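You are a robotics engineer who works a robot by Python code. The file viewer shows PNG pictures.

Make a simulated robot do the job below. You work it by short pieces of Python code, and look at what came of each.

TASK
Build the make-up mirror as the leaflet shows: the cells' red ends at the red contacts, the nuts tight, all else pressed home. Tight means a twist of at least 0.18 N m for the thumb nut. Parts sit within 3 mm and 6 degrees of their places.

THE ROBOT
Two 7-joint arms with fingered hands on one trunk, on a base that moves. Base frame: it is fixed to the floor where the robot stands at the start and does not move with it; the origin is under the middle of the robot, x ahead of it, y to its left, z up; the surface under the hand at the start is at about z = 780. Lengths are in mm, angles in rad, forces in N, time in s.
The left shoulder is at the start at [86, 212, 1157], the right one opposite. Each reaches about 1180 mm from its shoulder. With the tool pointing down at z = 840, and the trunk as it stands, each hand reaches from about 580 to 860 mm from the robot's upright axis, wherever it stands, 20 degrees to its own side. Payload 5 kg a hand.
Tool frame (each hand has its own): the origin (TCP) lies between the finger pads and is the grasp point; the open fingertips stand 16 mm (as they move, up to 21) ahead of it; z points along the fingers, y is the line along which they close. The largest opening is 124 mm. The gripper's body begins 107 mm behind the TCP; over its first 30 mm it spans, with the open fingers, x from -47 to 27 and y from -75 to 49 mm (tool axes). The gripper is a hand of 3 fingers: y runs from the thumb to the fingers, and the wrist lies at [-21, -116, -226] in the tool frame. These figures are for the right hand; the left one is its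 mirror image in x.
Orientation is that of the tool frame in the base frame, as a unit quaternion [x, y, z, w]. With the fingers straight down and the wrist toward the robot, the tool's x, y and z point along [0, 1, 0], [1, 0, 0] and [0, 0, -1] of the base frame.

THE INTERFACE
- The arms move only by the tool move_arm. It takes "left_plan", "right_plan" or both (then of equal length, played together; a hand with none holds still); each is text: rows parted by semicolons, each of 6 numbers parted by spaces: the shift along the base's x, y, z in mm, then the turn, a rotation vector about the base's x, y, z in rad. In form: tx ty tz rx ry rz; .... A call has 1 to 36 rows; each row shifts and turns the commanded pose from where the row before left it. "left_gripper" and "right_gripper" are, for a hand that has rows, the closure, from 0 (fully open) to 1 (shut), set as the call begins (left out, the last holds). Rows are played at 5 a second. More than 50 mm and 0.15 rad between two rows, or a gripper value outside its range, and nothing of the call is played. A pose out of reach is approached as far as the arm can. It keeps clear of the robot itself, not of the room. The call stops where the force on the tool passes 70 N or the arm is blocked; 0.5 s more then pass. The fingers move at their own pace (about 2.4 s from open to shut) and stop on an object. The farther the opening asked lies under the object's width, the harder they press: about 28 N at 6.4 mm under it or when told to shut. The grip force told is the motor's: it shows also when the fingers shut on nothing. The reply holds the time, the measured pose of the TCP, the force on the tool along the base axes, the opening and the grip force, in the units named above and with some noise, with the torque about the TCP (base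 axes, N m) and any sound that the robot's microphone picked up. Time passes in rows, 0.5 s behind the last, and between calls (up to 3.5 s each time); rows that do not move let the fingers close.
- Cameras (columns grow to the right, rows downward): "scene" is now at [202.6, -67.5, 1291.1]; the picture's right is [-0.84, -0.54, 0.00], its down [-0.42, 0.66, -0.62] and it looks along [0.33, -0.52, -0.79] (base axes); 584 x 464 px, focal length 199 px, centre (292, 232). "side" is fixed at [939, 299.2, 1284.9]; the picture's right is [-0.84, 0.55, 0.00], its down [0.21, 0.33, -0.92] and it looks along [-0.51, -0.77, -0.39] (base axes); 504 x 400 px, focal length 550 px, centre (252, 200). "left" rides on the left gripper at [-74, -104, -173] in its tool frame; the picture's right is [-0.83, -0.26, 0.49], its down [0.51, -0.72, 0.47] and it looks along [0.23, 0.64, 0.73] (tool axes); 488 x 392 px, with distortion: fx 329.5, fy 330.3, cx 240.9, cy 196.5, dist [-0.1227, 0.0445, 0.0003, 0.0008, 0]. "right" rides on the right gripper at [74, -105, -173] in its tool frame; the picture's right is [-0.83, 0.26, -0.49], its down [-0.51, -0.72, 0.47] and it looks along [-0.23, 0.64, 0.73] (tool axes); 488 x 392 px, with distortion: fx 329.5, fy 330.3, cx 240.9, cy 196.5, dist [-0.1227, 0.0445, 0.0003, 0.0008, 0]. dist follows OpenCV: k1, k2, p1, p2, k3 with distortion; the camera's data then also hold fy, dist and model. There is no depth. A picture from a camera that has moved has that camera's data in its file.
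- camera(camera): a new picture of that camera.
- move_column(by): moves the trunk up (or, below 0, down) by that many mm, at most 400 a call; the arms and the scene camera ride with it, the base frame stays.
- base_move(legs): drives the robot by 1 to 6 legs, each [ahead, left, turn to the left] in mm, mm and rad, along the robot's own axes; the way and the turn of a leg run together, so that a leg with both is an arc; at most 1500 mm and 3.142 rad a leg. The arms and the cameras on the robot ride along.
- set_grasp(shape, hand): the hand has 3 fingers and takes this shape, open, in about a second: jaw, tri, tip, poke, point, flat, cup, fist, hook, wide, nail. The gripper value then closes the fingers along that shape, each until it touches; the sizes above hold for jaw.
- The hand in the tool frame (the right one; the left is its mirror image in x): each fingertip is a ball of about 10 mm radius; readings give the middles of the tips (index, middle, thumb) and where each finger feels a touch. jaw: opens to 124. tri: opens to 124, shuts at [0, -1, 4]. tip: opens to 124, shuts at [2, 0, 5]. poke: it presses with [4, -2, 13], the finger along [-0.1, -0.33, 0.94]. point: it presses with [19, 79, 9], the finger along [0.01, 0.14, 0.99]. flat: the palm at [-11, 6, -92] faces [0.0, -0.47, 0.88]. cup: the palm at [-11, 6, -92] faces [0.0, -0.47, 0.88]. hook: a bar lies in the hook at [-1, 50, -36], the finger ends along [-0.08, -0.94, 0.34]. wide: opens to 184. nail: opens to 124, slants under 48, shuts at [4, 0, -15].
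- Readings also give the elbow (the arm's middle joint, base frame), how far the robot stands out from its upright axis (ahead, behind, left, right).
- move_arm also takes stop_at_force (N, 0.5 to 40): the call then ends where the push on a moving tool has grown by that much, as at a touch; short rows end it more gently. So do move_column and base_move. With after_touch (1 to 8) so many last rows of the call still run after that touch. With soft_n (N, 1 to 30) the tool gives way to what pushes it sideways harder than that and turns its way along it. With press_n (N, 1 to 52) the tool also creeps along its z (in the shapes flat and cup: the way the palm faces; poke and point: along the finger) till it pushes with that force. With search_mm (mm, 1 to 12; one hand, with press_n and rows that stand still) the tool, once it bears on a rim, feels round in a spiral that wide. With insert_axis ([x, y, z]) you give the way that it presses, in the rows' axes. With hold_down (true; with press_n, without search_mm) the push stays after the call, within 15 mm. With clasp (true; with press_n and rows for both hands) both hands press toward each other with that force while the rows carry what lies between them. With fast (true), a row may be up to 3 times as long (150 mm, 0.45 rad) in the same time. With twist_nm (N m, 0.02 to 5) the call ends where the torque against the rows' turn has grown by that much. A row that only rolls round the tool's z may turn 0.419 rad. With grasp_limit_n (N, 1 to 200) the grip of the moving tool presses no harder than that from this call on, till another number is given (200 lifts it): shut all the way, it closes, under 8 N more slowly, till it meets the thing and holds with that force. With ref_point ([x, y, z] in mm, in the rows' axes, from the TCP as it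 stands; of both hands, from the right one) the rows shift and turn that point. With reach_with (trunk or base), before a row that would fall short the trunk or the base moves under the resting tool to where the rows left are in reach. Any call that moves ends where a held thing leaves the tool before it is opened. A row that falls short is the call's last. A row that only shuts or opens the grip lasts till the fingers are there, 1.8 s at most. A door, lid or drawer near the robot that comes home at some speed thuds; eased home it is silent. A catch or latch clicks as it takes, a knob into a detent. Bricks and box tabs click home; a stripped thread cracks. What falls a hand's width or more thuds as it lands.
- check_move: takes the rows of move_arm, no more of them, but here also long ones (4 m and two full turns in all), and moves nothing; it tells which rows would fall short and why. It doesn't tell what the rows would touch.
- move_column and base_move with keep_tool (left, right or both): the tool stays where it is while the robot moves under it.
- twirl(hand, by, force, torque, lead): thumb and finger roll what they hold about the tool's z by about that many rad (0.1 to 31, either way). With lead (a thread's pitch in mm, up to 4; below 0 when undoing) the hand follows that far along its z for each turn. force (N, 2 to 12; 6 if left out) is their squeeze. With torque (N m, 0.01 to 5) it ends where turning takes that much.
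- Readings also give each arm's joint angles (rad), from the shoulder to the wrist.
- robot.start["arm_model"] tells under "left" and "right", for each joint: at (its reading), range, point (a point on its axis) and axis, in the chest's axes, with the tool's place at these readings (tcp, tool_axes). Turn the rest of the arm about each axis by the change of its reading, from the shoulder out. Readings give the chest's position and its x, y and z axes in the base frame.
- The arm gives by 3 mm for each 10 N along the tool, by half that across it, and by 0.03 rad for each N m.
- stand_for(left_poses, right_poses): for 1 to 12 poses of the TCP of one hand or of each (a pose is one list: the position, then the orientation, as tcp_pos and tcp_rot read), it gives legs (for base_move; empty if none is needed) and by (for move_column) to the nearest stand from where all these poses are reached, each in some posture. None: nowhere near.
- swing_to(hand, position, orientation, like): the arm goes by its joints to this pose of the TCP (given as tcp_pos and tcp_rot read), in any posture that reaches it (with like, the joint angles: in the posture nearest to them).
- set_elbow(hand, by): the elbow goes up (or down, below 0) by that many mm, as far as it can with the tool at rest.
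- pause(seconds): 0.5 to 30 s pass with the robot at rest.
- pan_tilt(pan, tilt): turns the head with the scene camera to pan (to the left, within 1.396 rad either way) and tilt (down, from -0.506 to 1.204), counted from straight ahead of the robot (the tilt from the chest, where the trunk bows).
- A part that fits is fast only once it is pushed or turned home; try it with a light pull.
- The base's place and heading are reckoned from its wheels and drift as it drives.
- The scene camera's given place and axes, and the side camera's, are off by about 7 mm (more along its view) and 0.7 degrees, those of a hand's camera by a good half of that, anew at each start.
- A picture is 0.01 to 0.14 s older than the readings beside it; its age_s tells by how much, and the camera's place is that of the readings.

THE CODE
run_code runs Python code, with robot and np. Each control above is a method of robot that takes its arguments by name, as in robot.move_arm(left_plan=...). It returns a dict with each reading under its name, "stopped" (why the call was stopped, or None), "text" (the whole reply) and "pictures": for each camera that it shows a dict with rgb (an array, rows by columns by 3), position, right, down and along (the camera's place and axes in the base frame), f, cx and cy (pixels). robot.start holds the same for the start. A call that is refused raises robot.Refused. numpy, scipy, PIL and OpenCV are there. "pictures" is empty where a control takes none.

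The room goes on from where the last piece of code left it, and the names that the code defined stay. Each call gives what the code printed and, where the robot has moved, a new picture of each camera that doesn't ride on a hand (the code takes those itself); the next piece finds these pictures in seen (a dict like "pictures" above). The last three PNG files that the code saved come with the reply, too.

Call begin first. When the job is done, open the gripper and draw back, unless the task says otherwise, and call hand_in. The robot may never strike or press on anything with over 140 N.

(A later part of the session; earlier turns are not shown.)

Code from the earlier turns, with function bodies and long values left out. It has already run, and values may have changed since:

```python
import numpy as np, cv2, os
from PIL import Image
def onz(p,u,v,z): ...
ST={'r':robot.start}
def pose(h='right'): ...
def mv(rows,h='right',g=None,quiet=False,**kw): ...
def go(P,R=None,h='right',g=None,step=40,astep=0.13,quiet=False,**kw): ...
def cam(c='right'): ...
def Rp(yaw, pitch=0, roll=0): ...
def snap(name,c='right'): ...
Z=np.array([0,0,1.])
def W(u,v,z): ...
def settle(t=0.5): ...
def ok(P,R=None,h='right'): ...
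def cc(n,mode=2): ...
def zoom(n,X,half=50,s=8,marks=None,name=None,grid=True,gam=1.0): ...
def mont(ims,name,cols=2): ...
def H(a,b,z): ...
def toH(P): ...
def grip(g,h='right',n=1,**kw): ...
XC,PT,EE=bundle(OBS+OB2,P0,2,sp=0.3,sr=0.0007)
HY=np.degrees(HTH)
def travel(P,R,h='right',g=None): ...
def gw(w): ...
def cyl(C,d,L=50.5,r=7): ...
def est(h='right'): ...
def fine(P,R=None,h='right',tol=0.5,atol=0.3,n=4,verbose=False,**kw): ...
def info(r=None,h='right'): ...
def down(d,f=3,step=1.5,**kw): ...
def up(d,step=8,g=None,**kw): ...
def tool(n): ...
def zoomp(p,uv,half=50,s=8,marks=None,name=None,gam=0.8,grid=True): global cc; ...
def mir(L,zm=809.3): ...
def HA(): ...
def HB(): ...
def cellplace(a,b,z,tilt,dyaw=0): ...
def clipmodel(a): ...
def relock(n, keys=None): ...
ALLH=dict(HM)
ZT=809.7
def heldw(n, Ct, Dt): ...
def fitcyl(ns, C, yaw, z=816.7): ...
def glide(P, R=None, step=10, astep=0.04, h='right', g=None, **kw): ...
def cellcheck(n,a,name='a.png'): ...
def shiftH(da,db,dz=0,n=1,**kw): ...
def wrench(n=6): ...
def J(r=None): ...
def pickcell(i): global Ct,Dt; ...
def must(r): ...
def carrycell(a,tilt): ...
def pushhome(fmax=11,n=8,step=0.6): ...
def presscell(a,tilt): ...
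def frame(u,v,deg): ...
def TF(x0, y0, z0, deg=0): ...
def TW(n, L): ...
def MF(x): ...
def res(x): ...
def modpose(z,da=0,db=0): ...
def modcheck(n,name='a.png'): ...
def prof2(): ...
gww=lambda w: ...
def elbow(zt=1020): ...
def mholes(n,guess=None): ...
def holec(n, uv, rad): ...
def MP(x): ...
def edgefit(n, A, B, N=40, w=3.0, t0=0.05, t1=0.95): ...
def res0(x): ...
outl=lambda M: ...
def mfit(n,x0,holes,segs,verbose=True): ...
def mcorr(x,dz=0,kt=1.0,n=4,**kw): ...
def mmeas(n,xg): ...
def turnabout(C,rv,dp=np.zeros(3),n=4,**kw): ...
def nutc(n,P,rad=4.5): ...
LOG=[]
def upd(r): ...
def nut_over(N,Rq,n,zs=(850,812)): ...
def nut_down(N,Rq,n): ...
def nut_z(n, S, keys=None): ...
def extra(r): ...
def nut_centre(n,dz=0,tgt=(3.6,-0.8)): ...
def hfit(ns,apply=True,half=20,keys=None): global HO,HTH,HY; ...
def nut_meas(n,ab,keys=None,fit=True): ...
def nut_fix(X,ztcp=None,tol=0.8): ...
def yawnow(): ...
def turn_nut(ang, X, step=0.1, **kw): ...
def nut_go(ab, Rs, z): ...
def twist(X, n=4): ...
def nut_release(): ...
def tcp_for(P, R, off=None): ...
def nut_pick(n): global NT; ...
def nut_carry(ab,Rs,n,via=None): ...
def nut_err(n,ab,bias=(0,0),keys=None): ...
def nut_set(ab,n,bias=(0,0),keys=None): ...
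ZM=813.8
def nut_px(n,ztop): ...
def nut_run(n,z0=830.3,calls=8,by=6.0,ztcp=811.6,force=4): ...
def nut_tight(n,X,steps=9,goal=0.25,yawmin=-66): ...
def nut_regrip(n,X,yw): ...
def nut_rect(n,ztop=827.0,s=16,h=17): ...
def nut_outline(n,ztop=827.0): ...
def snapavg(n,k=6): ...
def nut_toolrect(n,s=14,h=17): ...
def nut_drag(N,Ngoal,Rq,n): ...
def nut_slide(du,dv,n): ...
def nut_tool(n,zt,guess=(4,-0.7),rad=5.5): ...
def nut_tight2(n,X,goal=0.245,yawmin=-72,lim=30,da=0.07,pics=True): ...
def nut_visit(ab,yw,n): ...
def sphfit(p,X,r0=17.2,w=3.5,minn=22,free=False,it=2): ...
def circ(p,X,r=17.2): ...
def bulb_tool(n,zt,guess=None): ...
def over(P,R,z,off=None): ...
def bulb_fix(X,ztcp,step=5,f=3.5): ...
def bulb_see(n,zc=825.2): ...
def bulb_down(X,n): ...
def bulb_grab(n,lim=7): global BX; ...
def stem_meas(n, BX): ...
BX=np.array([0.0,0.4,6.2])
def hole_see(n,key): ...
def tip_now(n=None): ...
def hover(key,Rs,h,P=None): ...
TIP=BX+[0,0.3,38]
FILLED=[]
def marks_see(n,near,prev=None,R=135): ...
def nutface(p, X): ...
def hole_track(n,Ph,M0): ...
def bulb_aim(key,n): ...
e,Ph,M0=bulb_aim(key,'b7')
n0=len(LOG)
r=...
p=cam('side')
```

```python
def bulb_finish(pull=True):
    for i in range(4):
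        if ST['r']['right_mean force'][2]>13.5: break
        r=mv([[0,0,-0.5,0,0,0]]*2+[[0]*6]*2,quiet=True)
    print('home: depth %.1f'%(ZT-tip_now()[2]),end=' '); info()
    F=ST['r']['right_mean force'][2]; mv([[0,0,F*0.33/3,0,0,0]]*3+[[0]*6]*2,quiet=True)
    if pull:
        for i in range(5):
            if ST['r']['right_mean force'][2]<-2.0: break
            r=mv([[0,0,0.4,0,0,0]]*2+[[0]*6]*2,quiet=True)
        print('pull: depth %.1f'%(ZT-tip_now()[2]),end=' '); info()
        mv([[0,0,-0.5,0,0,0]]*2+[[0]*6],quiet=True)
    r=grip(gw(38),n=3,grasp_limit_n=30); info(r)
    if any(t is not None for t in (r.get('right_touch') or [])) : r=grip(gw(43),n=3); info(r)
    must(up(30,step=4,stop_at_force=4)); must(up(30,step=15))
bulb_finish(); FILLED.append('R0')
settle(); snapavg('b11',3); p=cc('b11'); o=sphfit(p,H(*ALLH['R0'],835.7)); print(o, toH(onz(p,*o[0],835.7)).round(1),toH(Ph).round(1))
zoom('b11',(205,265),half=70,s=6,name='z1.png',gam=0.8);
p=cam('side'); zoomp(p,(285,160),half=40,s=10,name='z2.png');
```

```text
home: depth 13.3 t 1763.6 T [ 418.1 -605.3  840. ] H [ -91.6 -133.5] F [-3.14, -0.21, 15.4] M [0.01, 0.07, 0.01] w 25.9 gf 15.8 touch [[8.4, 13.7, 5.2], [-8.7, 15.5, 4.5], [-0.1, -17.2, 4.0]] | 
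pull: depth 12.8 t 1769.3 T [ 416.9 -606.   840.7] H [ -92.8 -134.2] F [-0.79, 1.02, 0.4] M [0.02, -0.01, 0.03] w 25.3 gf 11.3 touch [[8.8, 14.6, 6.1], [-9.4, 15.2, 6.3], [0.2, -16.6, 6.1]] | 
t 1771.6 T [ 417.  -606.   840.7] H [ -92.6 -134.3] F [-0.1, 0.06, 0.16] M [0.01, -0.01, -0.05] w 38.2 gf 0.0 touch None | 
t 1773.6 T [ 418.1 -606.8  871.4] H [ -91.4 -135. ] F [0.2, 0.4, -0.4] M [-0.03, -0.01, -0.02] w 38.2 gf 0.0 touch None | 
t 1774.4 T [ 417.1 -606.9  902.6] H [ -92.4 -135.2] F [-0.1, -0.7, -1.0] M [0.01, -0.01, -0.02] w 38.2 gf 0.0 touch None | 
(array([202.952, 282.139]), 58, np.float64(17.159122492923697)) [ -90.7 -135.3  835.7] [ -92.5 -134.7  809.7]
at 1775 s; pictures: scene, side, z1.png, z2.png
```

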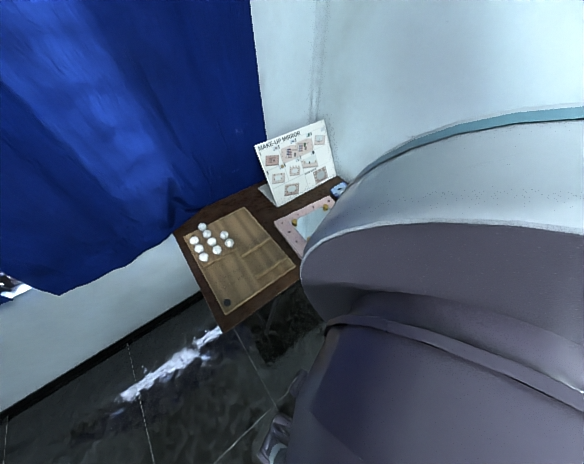

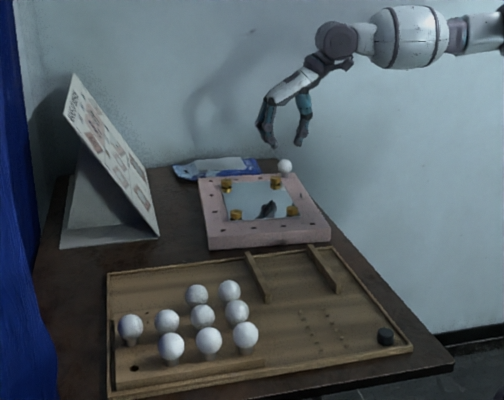

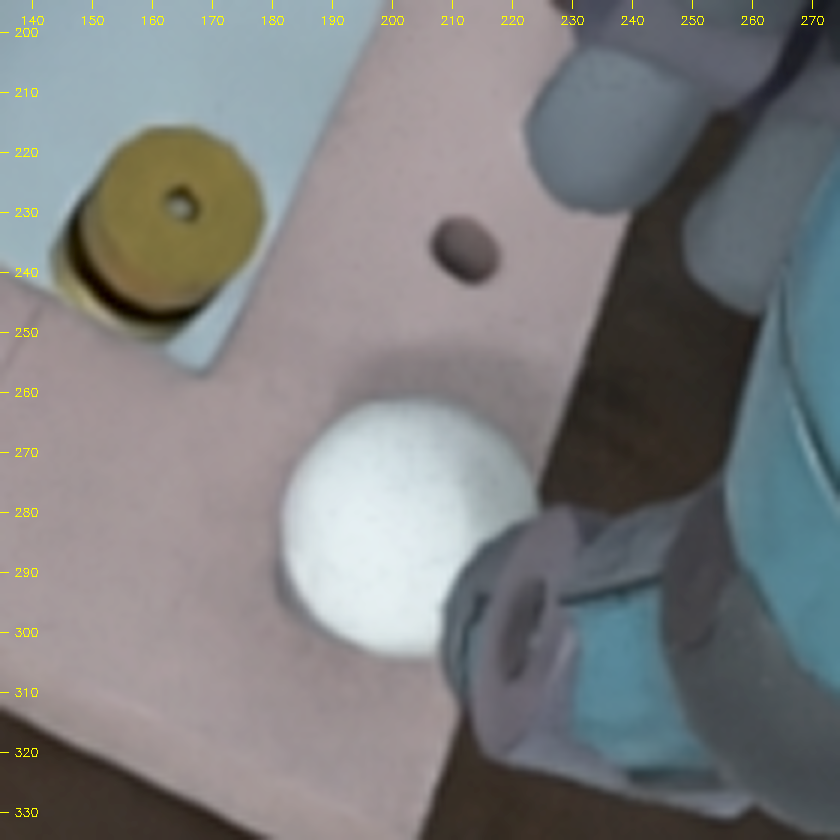

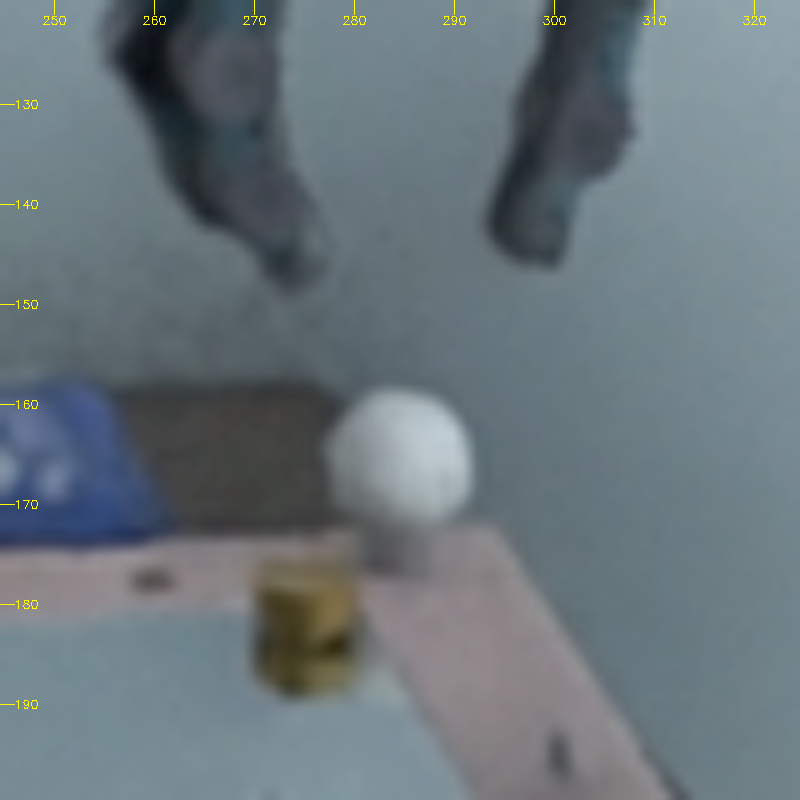

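```python
ZC=916
def bulb_fetch(name,n):
    global BX,TIP
    Rb=Rp(28); B=PT[name]
    if est()[0][2]<ZC-5: must(go(np.r_[est()[0][:2],ZC],quiet=True))
    travel(W(620,-290,ZC+6),Rp(0),g=gw(43))
    travel(over(B,Rb,ZC-10),Rb); travel(over(B,Rb,880),Rb); J()
    if abs(ST['r']['right_grip_width']-43)>3: raise RuntimeError('opening')
    X=bulb_see(n); X=bulb_down(X,n); BX=bulb_grab(n+'g')
    must(glide(np.r_[est()[0][:2],ZC],step=10)); snap(n+'h'); X=bulb_tool(n+'h',BX[2])
    if X is None or np.linalg.norm(X-BX)>2.5: raise RuntimeError('bulb moved in the hand')
    BX=(BX+X)/2
    must(glide(W(640,-250,ZC),Rp(0),step=15)); must(glide(H(10,-10,ZC),Rp(HY+10),step=15)); J()
    must(glide(H(10,-10,888),Rp(HY+10),step=9)); settle(); snapavg(n+'m',3); relock(n+'m',[k for k in ALLH if k not in FILLED])
    d=stem_meas(n+'m',BX); TIP=BX+[0,0.3,38]
    L=TW(n+'m',cyl(TIP,Z,0.01,5.2)[:1]+cyl(BX+[0,0.2,26],Z,0.01,9)[:1])
    im=zoom(n+'m',(200,280),half=45,s=7,marks=mir(L,ZM)+L[:1],gam=0.7)
    must(glide(np.r_[est()[0][:2],ZC],step=10)); return d,im
def bulb_hover(key,dyaw,n):
    Rs=Rp(HY+dyaw); P=hover(key,Rs,48)
    if not(ok(P,Rs) and ok(hover(key,Rs,-13),Rs)): raise RuntimeError('reach')
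    must(glide(np.r_[P[:2],ZC],Rs,step=12)); must(glide(P,Rs,step=7)); J()
    e,Ph,M0=bulb_aim(key,n)
    return e,zoom(n+'a',(215,262),half=45,s=7,marks=cyl(Ph,Z,0.01,6)[:1],gam=0.7)
d,im1=bulb_fetch('a2','c1_')
e,im2=bulb_hover('R1',30,'c1p'); mont([im1,im2],'z1.png')
p=cam('side'); zoomp(p,(265,160),half=40,s=10,name='z2.png');
```

```text
J [0.658, 0.712, -0.489, 1.745, 0.826, -1.141, 0.007] elbow [ 376. -408. 1032.]
  bulb in tool [-0.8  4.  54.7] inliers 68 r 17.10
  bulb in tool [-0.8  0.9 31.8] inliers 49 r 17.13
  bulb in tool [ 1.1  0.4 11.3] inliers 53 r 17.21
  bulb in tool [-1.1  1.5  6.3] inliers 62 r 17.17
t 1790.0 T [748.8   2.1 831.6] H [196.4 495.3] F [0.02, -0.14, 0.34] M [0.03, -0.02, -0.03] w 43.0 gf 0.1 touch None | 
t 1792.2 T [748.7   2.2 832. ] H [196.3 495.4] F [-0.07, 0.06, 0.3] M [0.0, -0.01, 0.01] w 24.8 gf 6.5 touch [[7.9, 14.5, 6.8], [-9.7, 15.9, 6.9], [0.7, -17.4, 6.0]] | 
  bulb in tool [-1.1  0.3  6.7] inliers 50 r 17.14
t 1794.1 T [747.9   1.7 852.5] H [195.6 494.8] F [0.1, 0.2, -0.3] M [-0.01, 0.01, -0.02] w 25.8 gf 7.2 touch [[8.2, 14.9, 6.8], [-10.5, 15.4, 6.8], [-0.7, -16.4, 5.8]] | 
t 1794.6 T [748.1   1.9 852.5] H [195.7 495. ] F [-0.14, -0.43, -0.2] M [-0.01, 0.01, 0.03] w 25.8 gf 6.7 touch [[8.2, 15.1, 7.2], [-9.3, 16.3, 6.9], [-1.8, -17.0, 5.0]] | 
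  bulb in tool [-1.5  0.2  6.7] inliers 50 r 17.13
t 1796.9 T [749.    0.9 916.2] H [196.7 494.1] F [0.1, 0.1, -0.5] M [0.01, 0.04, 0.0] w 25.8 gf 6.7 touch [[8.1, 15.3, 7.0], [-10.5, 15.8, 7.5], [-1.2, -16.7, 6.0]] | 
  bulb in tool [-1.3  0.2  6.7] inliers 51 r 17.17
t 1801.5 T [ 641.3 -248.3  915.8] H [106.5 238. ] F [0.0, 0.1, 0.4] M [0.02, 0.01, 0.02] w 23.9 gf 6.7 touch [[7.2, 14.9, 7.3], [-9.5, 15.4, 7.3], [-0.2, -15.6, 6.0]] | 
t 1806.0 T [ 526.6 -489.2  915.4] H [  8.6 -10.2] F [-0.1, 0.2, 0.4] M [-0.02, -0.01, 0.04] w 23.9 gf 7.0 touch [[8.0, 15.0, 6.4], [-10.4, 15.8, 7.0], [-0.3, -15.9, 5.8]] | 
   J [-0.719, 0.757, 0.848, 2.136, 0.953, -0.974, 0.183] elbow [ -20. -603. 1141.]
t 1807.7 T [ 528.  -488.5  887.6] H [10.  -9.4] F [0.2, 1.1, 0.2] M [-0.01, 0.0, 0.0] w 23.9 gf 7.3 touch [[8.2, 14.6, 7.2], [-9.8, 15.8, 7.4], [-0.1, -16.7, 6.2]] | 
relock c1_m ['L1', 'L2', 'L3', 'R2', 'B1'] shift [0.99 0.58 0.38] rot mrad [-0.9  0.1  2.7] rms 0.19
  stem off [0.9 0.1] area 208.0
t 1809.5 T [ 527.8 -488.4  916.5] H [ 9.8 -9.3] F [-0.1, 0.4, 0.2] M [-0.01, 0.0, -0.02] w 24.2 gf 6.4 touch [[8.8, 15.0, 7.1], [-9.8, 16.2, 6.9], [0.1, -16.0, 6.5]] | 
t 1812.8 T [ 479.  -609.5  916.4] H [ -30.6 -133.5] F [-0.4, -0.6, -0.4] M [0.02, 0.0, 0.0] w 24.4 gf 7.4 touch [[7.9, 15.0, 7.7], [-9.4, 16.5, 7.1], [-1.4, -16.1, 6.1]] | 
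t 1813.5 T [ 476.2 -609.9  901.8] H [ -33.3 -134.1] F [-0.4, -0.3, 0.4] M [-0.01, 0.01, -0.04] w 24.4 gf 6.6 touch [[8.3, 15.3, 6.2], [-9.7, 16.2, 7.1], [-1.0, -15.6, 6.2]] | 
   J [-0.796, 0.712, 1.004, 1.843, 1.511, -1.002, -0.681] elbow [ -53. -604. 1159.]
  hole R1 off model [-1.82  0.53] r 6.27
  tip-hole [ 0.1 -0.  47.7] ['R0', 'R1', 'N3']
  drift {'R0': (-1.0, -1.1), 'N3': (-0.9, -1.4)} tip-hole [ 0.23  0.03 10.56]
  drift {'R0': (0.2, -0.3), 'N3': (0.1, -0.6)} tip-hole [0.12 0.   5.12]
t 1817.7 T [ 476.8 -610.   858.2] H [ -32.7 -134.1] F [0.23, -0.38, -0.57] M [0.03, 0.01, -0.01] w 24.4 gf 7.0 touch [[7.8, 14.9, 6.5], [-9.5, 16.6, 7.1], [-1.1, -15.8, 6.4]] |
at 1818 s; pictures: scene, side, z1.png, z2.png
```

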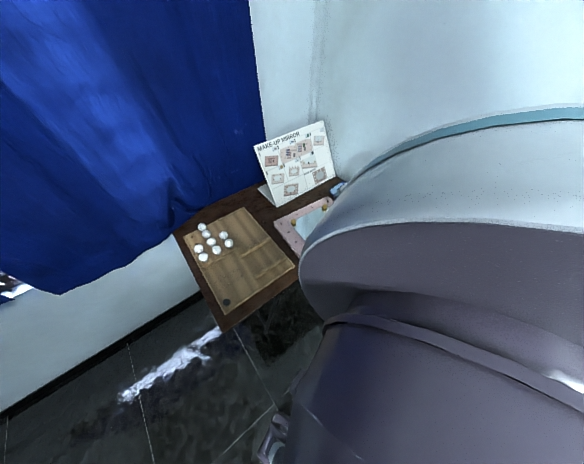

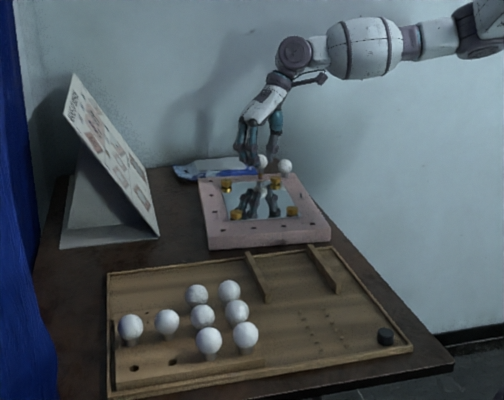

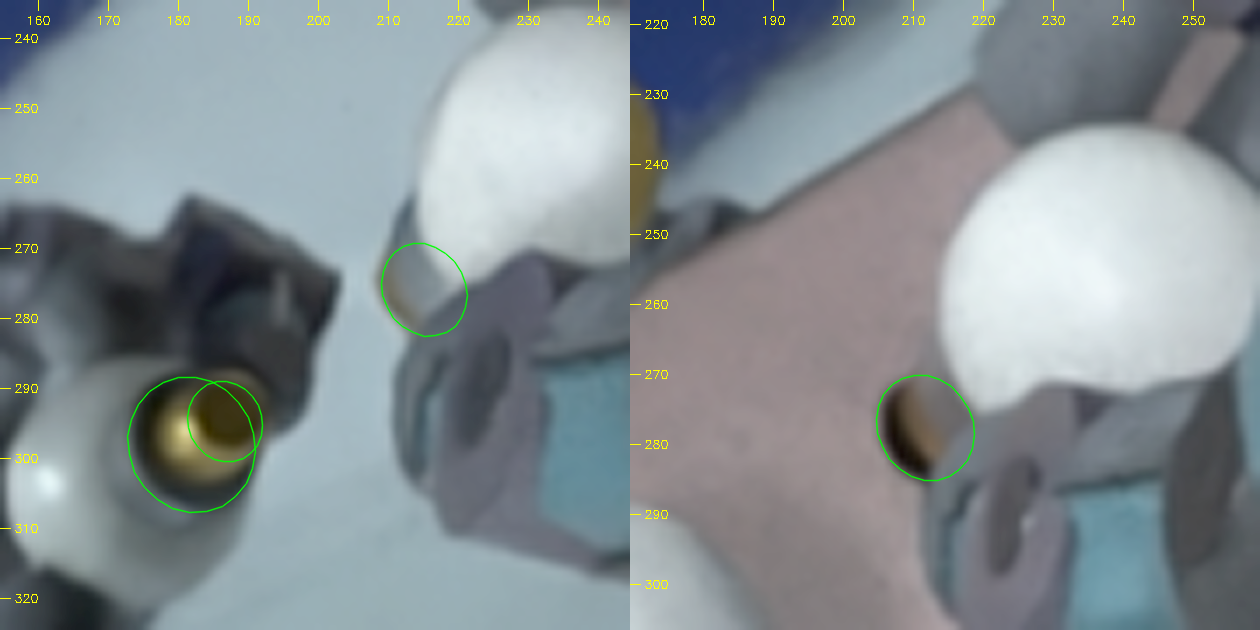

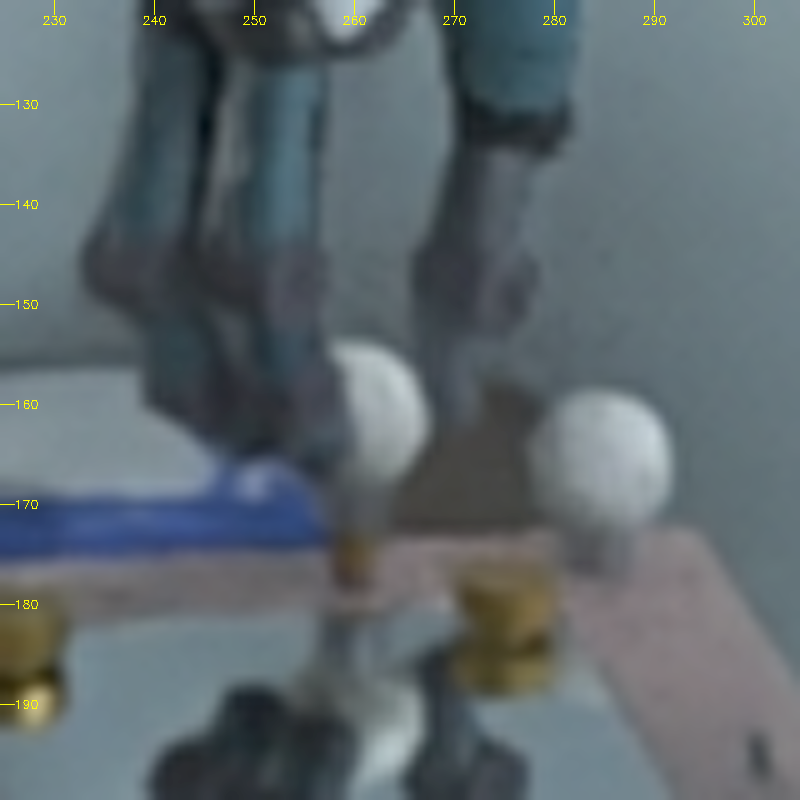

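```python
def depth(): return ZT-tip_now()[2]
def bulb_push(key,n):
    n0=len(LOG)
    for i in range(3):
        r=down(max(1.0,5.5-depth()),f=4,step=1.0); settle(); Fz=ST['r']['right_mean force'][2]
        print('depth %.1f Fz %.1f'%(depth(),Fz))
        if depth()>3.2: break
        if Fz>1.5: raise RuntimeError('on the rim')
    if depth()<3.0: raise RuntimeError('not in')
    r=mv([[0]*6]*3,g=1.0,quiet=True,grasp_limit_n=16)
    for i in range(12):
        F=np.array(ST['r']['right_mean force']); c=np.clip(F[:2]*0.06,-0.2,0.2)*(np.linalg.norm(F[:2])>1.5)
        r=mv([[c[0],c[1],-0.6,0,0,0]]*3+[[0]*6]*2,quiet=True); print('depth %.1f F'%depth(),r['right_mean force'],r['right_grip_force'],r['stopped'] or '')
        if r['stopped'] or r['right_mean force'][2]>18 or len(LOG)>n0 or depth()>15: break
    if len(LOG)==n0: raise RuntimeError('no snap')
    if 'snap' not in LOG[-1][1]: raise RuntimeError(LOG[-1][1])
    bulb_finish(pull=False); FILLED.append(key)
    settle(); snapavg(n,2); p=cc(n); o=sphfit(p,H(*ALLH[key],835.7))
    if o: print(key,'globe off model',(toH(onz(p,*o[0],835.7))[:2]-ALLH[key]).round(1),'r %.2f'%o[2])
    return zoom(n,(205,275),half=45,s=7,gam=0.8)
im3=bulb_push('R1','c1e'); Image.fromarray(im3).save('z1.png')
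```

```text
t 1820.3 T [ 477.  -609.3  850.9] H [ -32.6 -133.4] F [-1.0, 0.2, 3.3] M [-0.01, 0.03, -0.02] w 24.5 gf 7.1 touch [[7.7, 15.9, 7.1], [-10.1, 15.7, 7.1], [-1.0, -15.9, 6.5]] | 
depth 3.5 Fz 3.5
depth 3.7 F [0.42, 0.29, 3.73] 16.2 
depth 5.6 F [-0.18, -0.02, 3.77] 16.2 
depth 6.2 F [-1.17, 0.6, 7.52] 16.6 
depth 8.0 F [-0.32, 0.51, 9.32] 15.8 
depth 9.3 F [0.58, 0.81, 8.51] 16.0 
   >> 1828.1 heard: snap
depth 11.3 F [-0.93, 0.1, 8.4] 15.9 
home: depth 12.1 t 1831.7 T [ 476.9 -608.9  842.1] H [ -32.7 -133. ] F [-2.07, -0.01, 15.34] M [-0.04, 0.06, -0.02] w 25.0 gf 16.0 touch [[7.6, 14.0, 6.3], [-8.9, 15.8, 7.5], [-0.4, -17.0, 5.5]] | 
t 1834.8 T [ 476.6 -609.5  842.8] H [ -33.  -133.6] F [0.07, -0.19, 0.31] M [-0.01, 0.03, -0.03] w 37.8 gf 0.0 touch None | 
t 1836.9 T [ 475.9 -609.7  870.8] H [ -33.6 -133.9] F [-0.3, 0.7, 0.3] M [0.03, 0.0, 0.01] w 37.8 gf 0.3 touch None | 
t 1837.7 T [ 477.9 -609.3  901. ] H [ -31.7 -133.3] F [-0.4, 0.7, 0.2] M [0.01, -0.02, 0.01] w 37.8 gf 0.1 touch None | 
R1 globe off model [-2.1 -0.3] r 17.09
at 1838 s; pictures: scene, side, z1.png
```

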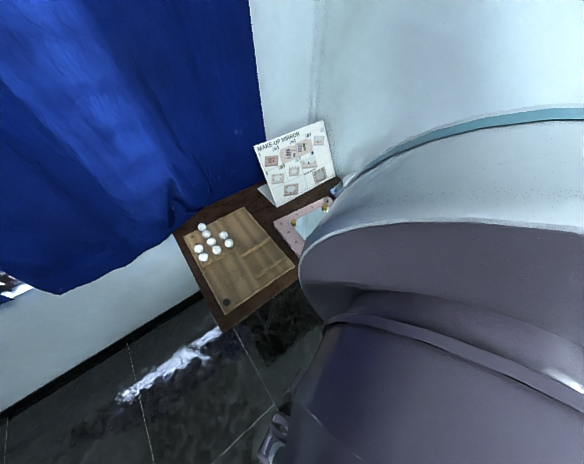

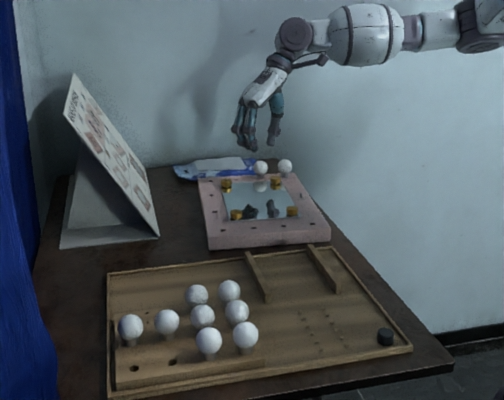

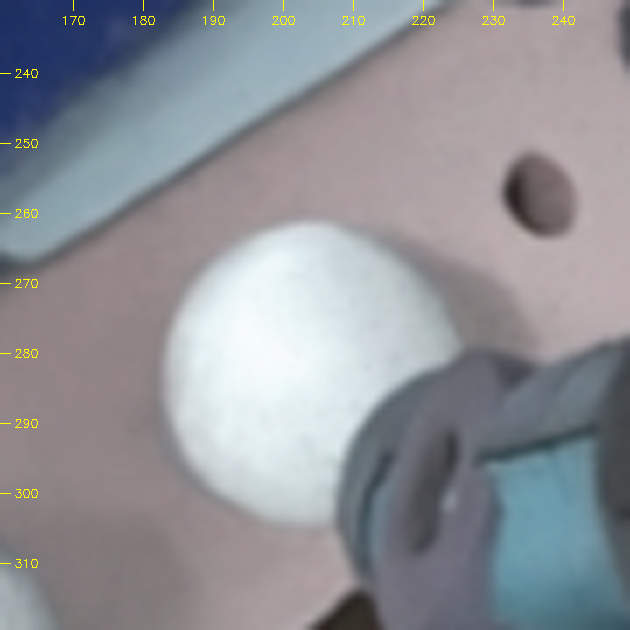

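```python
import io,contextlib
def quietly(f,*a,**k):
    buf=io.StringIO()
    try:
        with contextlib.redirect_stdout(buf): return f(*a,**k)
    except Exception as ex:
        print(buf.getvalue()); buf=None; raise
    finally:
        if buf is not None: print('\n'.join(l for l in buf.getvalue().split('\n') if l and (not l.startswith('t ') or 'stopped' in l or 'heard' in l)))
d,im1=quietly(bulb_fetch,'a1','c2_')
e,im2=quietly(bulb_hover,'R2',-30,'c2p'); mont([im1,im2],'z1.png'); info()
p=cam('side'); zoomp(p,(255,160),half=40,s=10,name='z2.png');
```

```text
J [0.564, 0.731, -0.471, 1.859, 0.778, -1.162, 0.075] elbow [ 349. -426. 1029.]
  bulb in tool [ 1.5  3.6 55.4] inliers 58 r 17.14
  bulb in tool [ 2.  -0.7 30.2] inliers 55 r 17.13
  bulb in tool [-0.6  1.7 12.1] inliers 60 r 17.25
  bulb in tool [0.5 1.2 5.3] inliers 58 r 17.27
  bulb in tool [0.7 2.1 5.4] inliers 52 r 17.23
  bulb in tool [1.  2.  5.4] inliers 51 r 17.24
  bulb in tool [0.4 2.1 5.4] inliers 51 r 17.28
   J [-0.71, 0.752, 0.831, 2.126, 0.942, -0.972, 0.175] elbow [ -21. -605. 1140.]
relock c2_m ['L1', 'L2', 'L3', 'R2', 'B1'] shift [1.13 0.05 0.48] rot mrad [-1.4  0.3  3.1] rms 0.22
  stem off [ 0.3 -1.4] area 223.0
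   J [-0.55, 0.667, 0.853, 2.009, 0.553, -1.208, 0.702] elbow [ -13. -570. 1081.]
  hole R2 off model [-2.25  0.49] r 6.14
  tip-hole [ 0.9 -0.5 48.8] ['R2', 'R3', 'B2', 'N1']
  drift {'R3': (0.4, -1.1), 'B2': (0.4, -1.0), 'N1': (0.4, -0.7)} tip-hole [-0.6   0.53 12.03]
  drift {'R3': (1.0, -0.5), 'B2': (1.2, -0.1), 'N1': (1.0, 0.1)} tip-hole [ 0.01 -0.06  5.04]
t 1882.8 T [ 535.1 -613.3  857.8] H [  25.7 -133.4] F [0.34, 0.41, -0.2] M [-0.01, -0.01, 0.04] w 26.4 gf 4.9 touch [[7.9, 17.6, 5.4], [-7.9, 17.1, 3.9], [-0.1, -16.2, 5.1]] |
at 1883 s; pictures: scene, side, z1.png, z2.png
```

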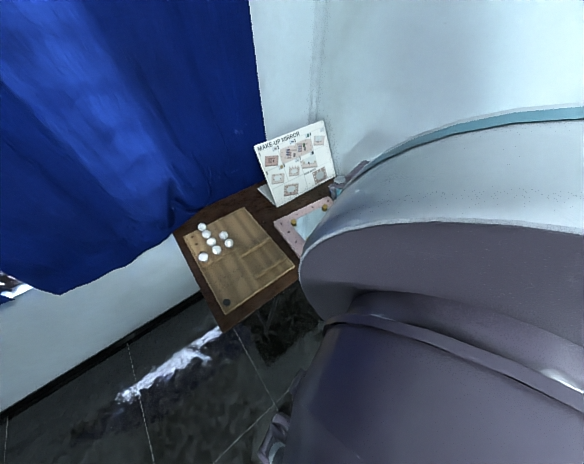

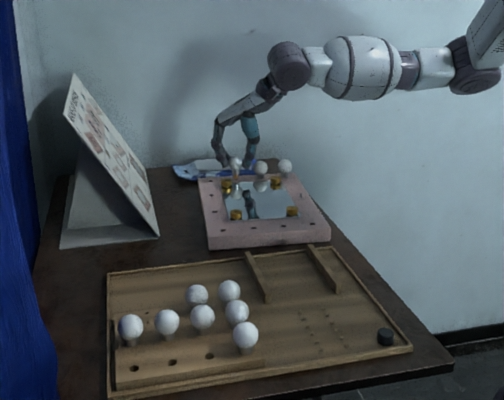

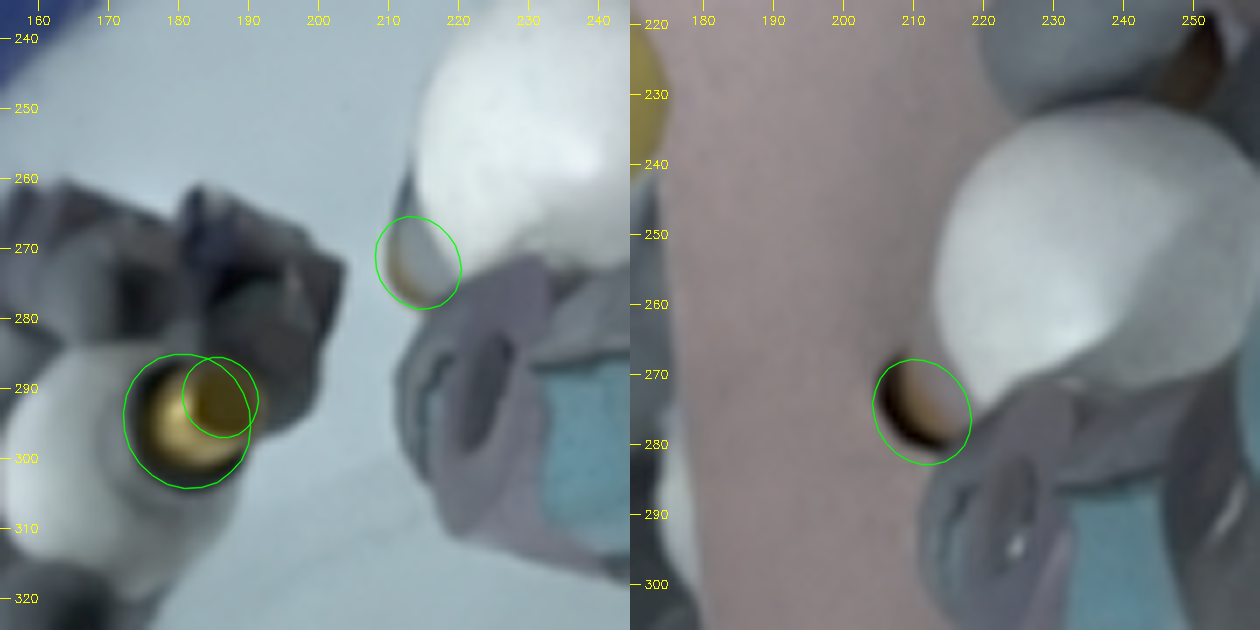

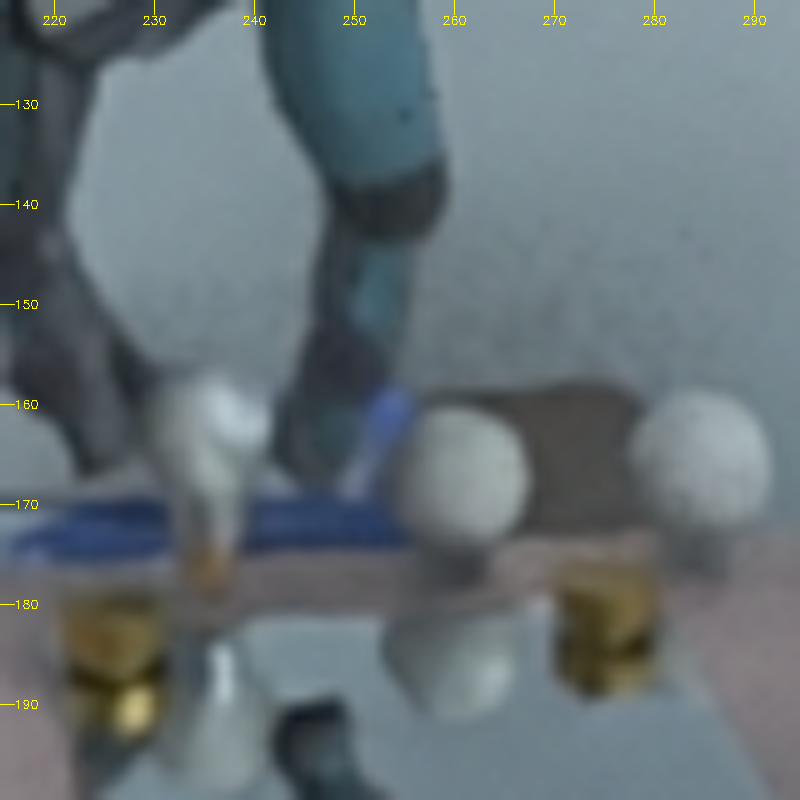

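```python
t=pose()[1].apply([0.5,0.3,0]); mv([[t[0],t[1],-0.5,0,0,0],[0]*6],quiet=True)
im3=quietly(bulb_push,'R2','c2e')
d,im1=quietly(bulb_fetch,'a0','c3_')
e,im2=quietly(bulb_hover,'R3',30,'c3p'); mont([im3,im1,im2],'z1.png',cols=3); info()
p=cam('side'); zoomp(p,(240,160),half=50,s=8,name='z2.png');
```

```text
t 1886.3 T [ 536.  -614.6  847.8] H [  26.7 -134.7] F [-0.2, 0.7, -1.0] M [0.03, 0.0, 0.0] w 27.5 gf 7.5 touch [[7.8, 17.4, 6.1], [-7.6, 16.4, 4.4], [-0.1, -16.8, 6.1]] | stopped in row 11 (right hand): the force on the tool changed by as much as was asked; the commanded pose now lies on the row's line, as far along as the tool got
depth 5.5 Fz -1.4
depth 5.4 F [-0.31, 1.12, 1.71] 16.0 
depth 6.5 F [0.16, 0.1, 5.16] 16.0 
depth 6.9 F [-0.68, 1.16, 5.77] 16.3 
depth 8.9 F [-0.34, 0.54, 8.77] 16.4 
depth 9.4 F [-1.11, 1.19, 9.76] 15.7 
depth 7.9 F [-0.78, 0.38, 11.69] 15.7 
   >> 1895.5 heard: snap
depth 12.0 F [-0.05, -0.05, 9.86] 15.8 
home: depth 12.4 t 1897.4 T [ 536.1 -613.   840.5] H [  26.6 -133. ] F [0.2, 0.11, 13.58] M [0.05, 0.02, 0.01] w 27.4 gf 15.9 touch [[7.5, 16.9, 4.3], [-7.6, 17.1, 3.2], [-0.1, -15.7, 4.7]] | 
R2 globe off model [-1.7  0.9] r 17.28
   J [0.492, 0.771, -0.471, 1.991, 0.738, -1.157, 0.166] elbow [ 326. -454. 1026.]
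  bulb in tool [-2.2  1.3 53.8] inliers 59 r 17.16
  bulb in tool [-0.3 -0.3 31.2] inliers 67 r 17.23
  bulb in tool [ 0.3  0.3 10.2] inliers 58 r 17.20
  bulb in tool [-0.6  1.8  5.4] inliers 55 r 17.19
  bulb in tool [-1.2 -0.3  5.5] inliers 49 r 17.13
  bulb in tool [-1.2 -0.   5.5] inliers 50 r 17.17
  bulb in tool [-1.1 -0.   5.5] inliers 50 r 17.17
   J [-0.731, 0.77, 0.826, 2.121, 0.937, -0.958, 0.201] elbow [ -21. -607. 1149.]
relock c3_m ['L1', 'L2', 'L3', 'B1'] shift [-0.03  0.23  0.05] rot mrad [ 0.  -0.2  0.5] rms 0.08
  stem off [0.6 0.2] area 210.0
   J [-0.672, 0.965, 0.834, 1.621, 1.55, -0.922, -0.639] elbow [  64. -635. 1183.]
  hole R3 off model [-2.51 -0.04] r 6.28
  tip-hole [ 1.2  0.3 48.3] ['R2', 'R3', 'B2', 'N1']
  drift {'R2': (1.0, -0.2), 'B2': (1.1, 0.1), 'N1': (1.1, 0.1)} tip-hole [ 0.45 -0.19 12.15]
  drift {'R2': (0.7, -1.1), 'B2': (0.8, -0.6), 'N1': (0.7, -0.7)} tip-hole [-0.53 -0.04  5.51]
t 1945.1 T [ 596.  -618.7  858.1] H [  86.8 -134.5] F [0.26, -0.27, -0.33] M [0.0, -0.03, 0.02] w 26.6 gf 4.8 touch [[7.7, 13.9, 5.6], [-10.2, 15.6, 5.1], [-0.8, -17.2, 6.4]] |
at 1945 s; pictures: scene, side, z1.png, z2.png
```

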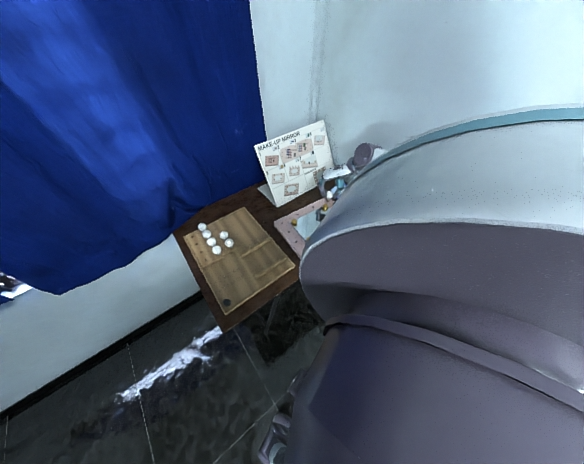

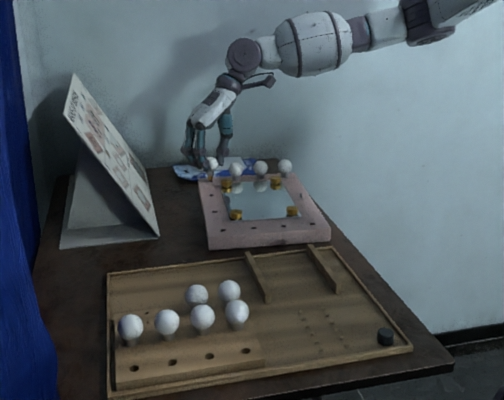

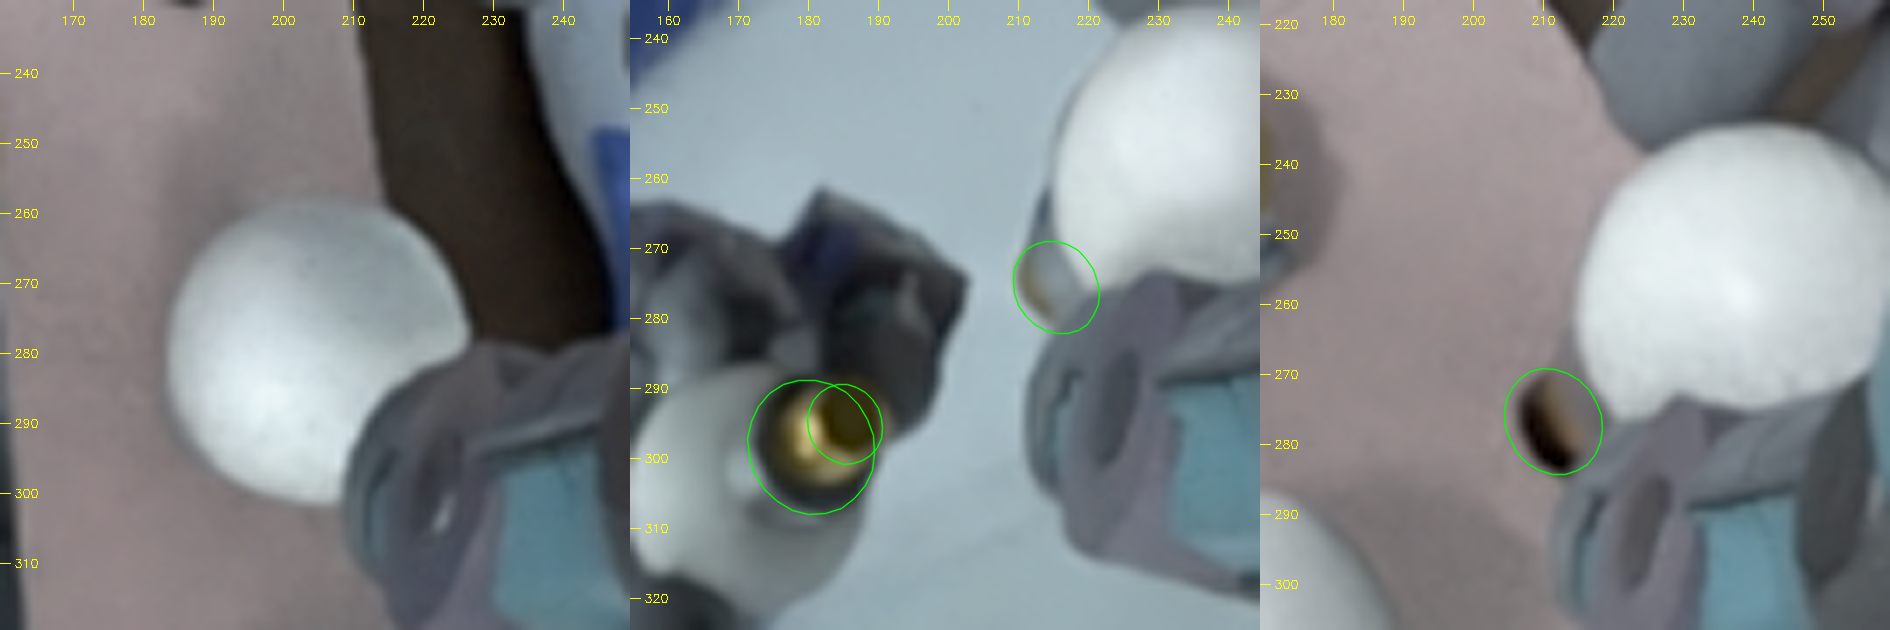

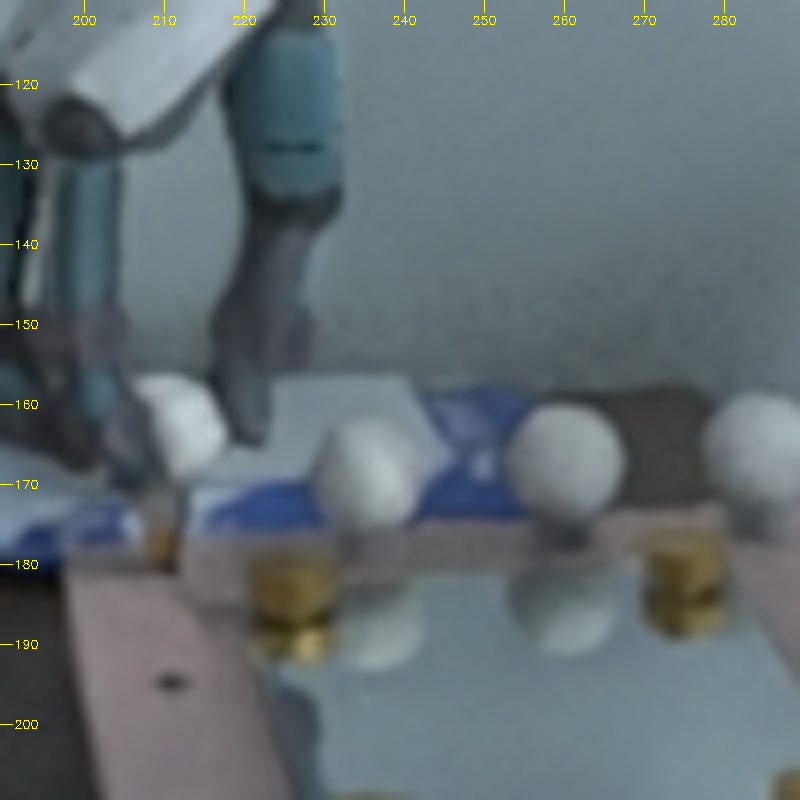

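```python
im3=quietly(bulb_push,'R3','c3e')
d,im1=quietly(bulb_fetch,'b3','c4_')
e,im2=quietly(bulb_hover,'B2',0,'c4p'); mont([im3,im1,im2],'z1.png',cols=3); info()
p=cam('side'); zoomp(p,(245,175),half=55,s=8,name='z2.png');
```

```text
t 1947.8 T [ 594.8 -617.3  849. ] H [  85.5 -133.3] F [-0.6, -0.2, -1.7] M [0.01, -0.02, 0.03] w 24.5 gf 7.4 touch [[8.0, 13.9, 7.2], [-9.5, 15.0, 6.7], [0.2, -16.0, 6.4]] | stopped in row 11 (right hand): the force on the tool changed by as much as was asked; the commanded pose now lies on the row's line, as far along as the tool got
depth 3.9 Fz -0.8
depth 4.1 F [-0.26, -0.37, 2.08] 16.0 
depth 5.0 F [-0.84, -0.74, 4.45] 16.3 
depth 5.0 F [-1.19, 0.32, 6.0] 15.7 
depth 6.4 F [-0.98, 0.94, 8.14] 15.8 
depth 7.3 F [-1.16, 0.06, 10.3] 15.7 
   >> 1956.3 heard: snap
depth 10.6 F [-0.59, 0.52, 8.3] 15.5 
home: depth 11.8 t 1959.9 T [ 596.5 -617.8  841.2] H [  87.2 -133.6] F [-2.57, -0.95, 13.91] M [-0.01, 0.1, -0.04] w 23.1 gf 15.8 touch [[9.5, 12.7, 6.2], [-11.3, 14.8, 6.5], [-0.1, -17.0, 5.6]] | 
R3 globe off model [-1.8 -0.5] r 17.25
   J [0.719, 0.784, -0.515, 1.609, 0.965, -1.07, -0.113] elbow [ 390. -429. 1067.]
  bulb in tool [-1.1  2.9 55.7] inliers 72 r 17.15
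  bulb in tool [-0.8 -0.7 29.9] inliers 69 r 17.21
  bulb in tool [ 0.8  1.  10.3] inliers 62 r 17.21
  bulb in tool [0.2 1.4 7.6] inliers 50 r 17.10
  bulb in tool [0.4 1.4 7.8] inliers 51 r 17.15
  bulb in tool [0.4 1.5 7.8] inliers 55 r 17.16
  bulb in tool [0.5 1.4 7.8] inliers 57 r 17.16
   J [-0.817, 0.822, 0.85, 2.122, 0.963, -0.881, 0.255] elbow [ -16. -622. 1180.]
relock c4_m ['L1', 'L2', 'L3', 'B1'] shift [-0.01  0.46  0.13] rot mrad [ 0.  -0.4  0.7] rms 0.11
  stem off [ 0.9 -1.2] area 227.0
   J [-0.665, 0.956, 0.74, 1.936, 0.88, -0.908, 0.44] elbow [  65. -635. 1176.]
  hole B2 off model [-0.87  0.68] r 6.25
  tip-hole [ 1.4  1.1 47.6] ['B1', 'B2']
  drift {'B1': (0.1, -0.9)} tip-hole [ 0.54 -0.19 12.77]
  drift {'B1': (0.1, -0.4)} tip-hole [-0.54 -0.59  4.64]
t 2006.7 T [ 610.2 -530.6  859.7] H [ 94.9 -45.7] F [-0.1, 0.33, -0.37] M [-0.02, 0.01, 0.02] w 26.1 gf 6.9 touch [[7.1, 15.8, 6.6], [-7.8, 15.5, 6.7], [-0.9, -16.6, 5.9]] |
at 2007 s; pictures: scene, side, z1.png, z2.png
```

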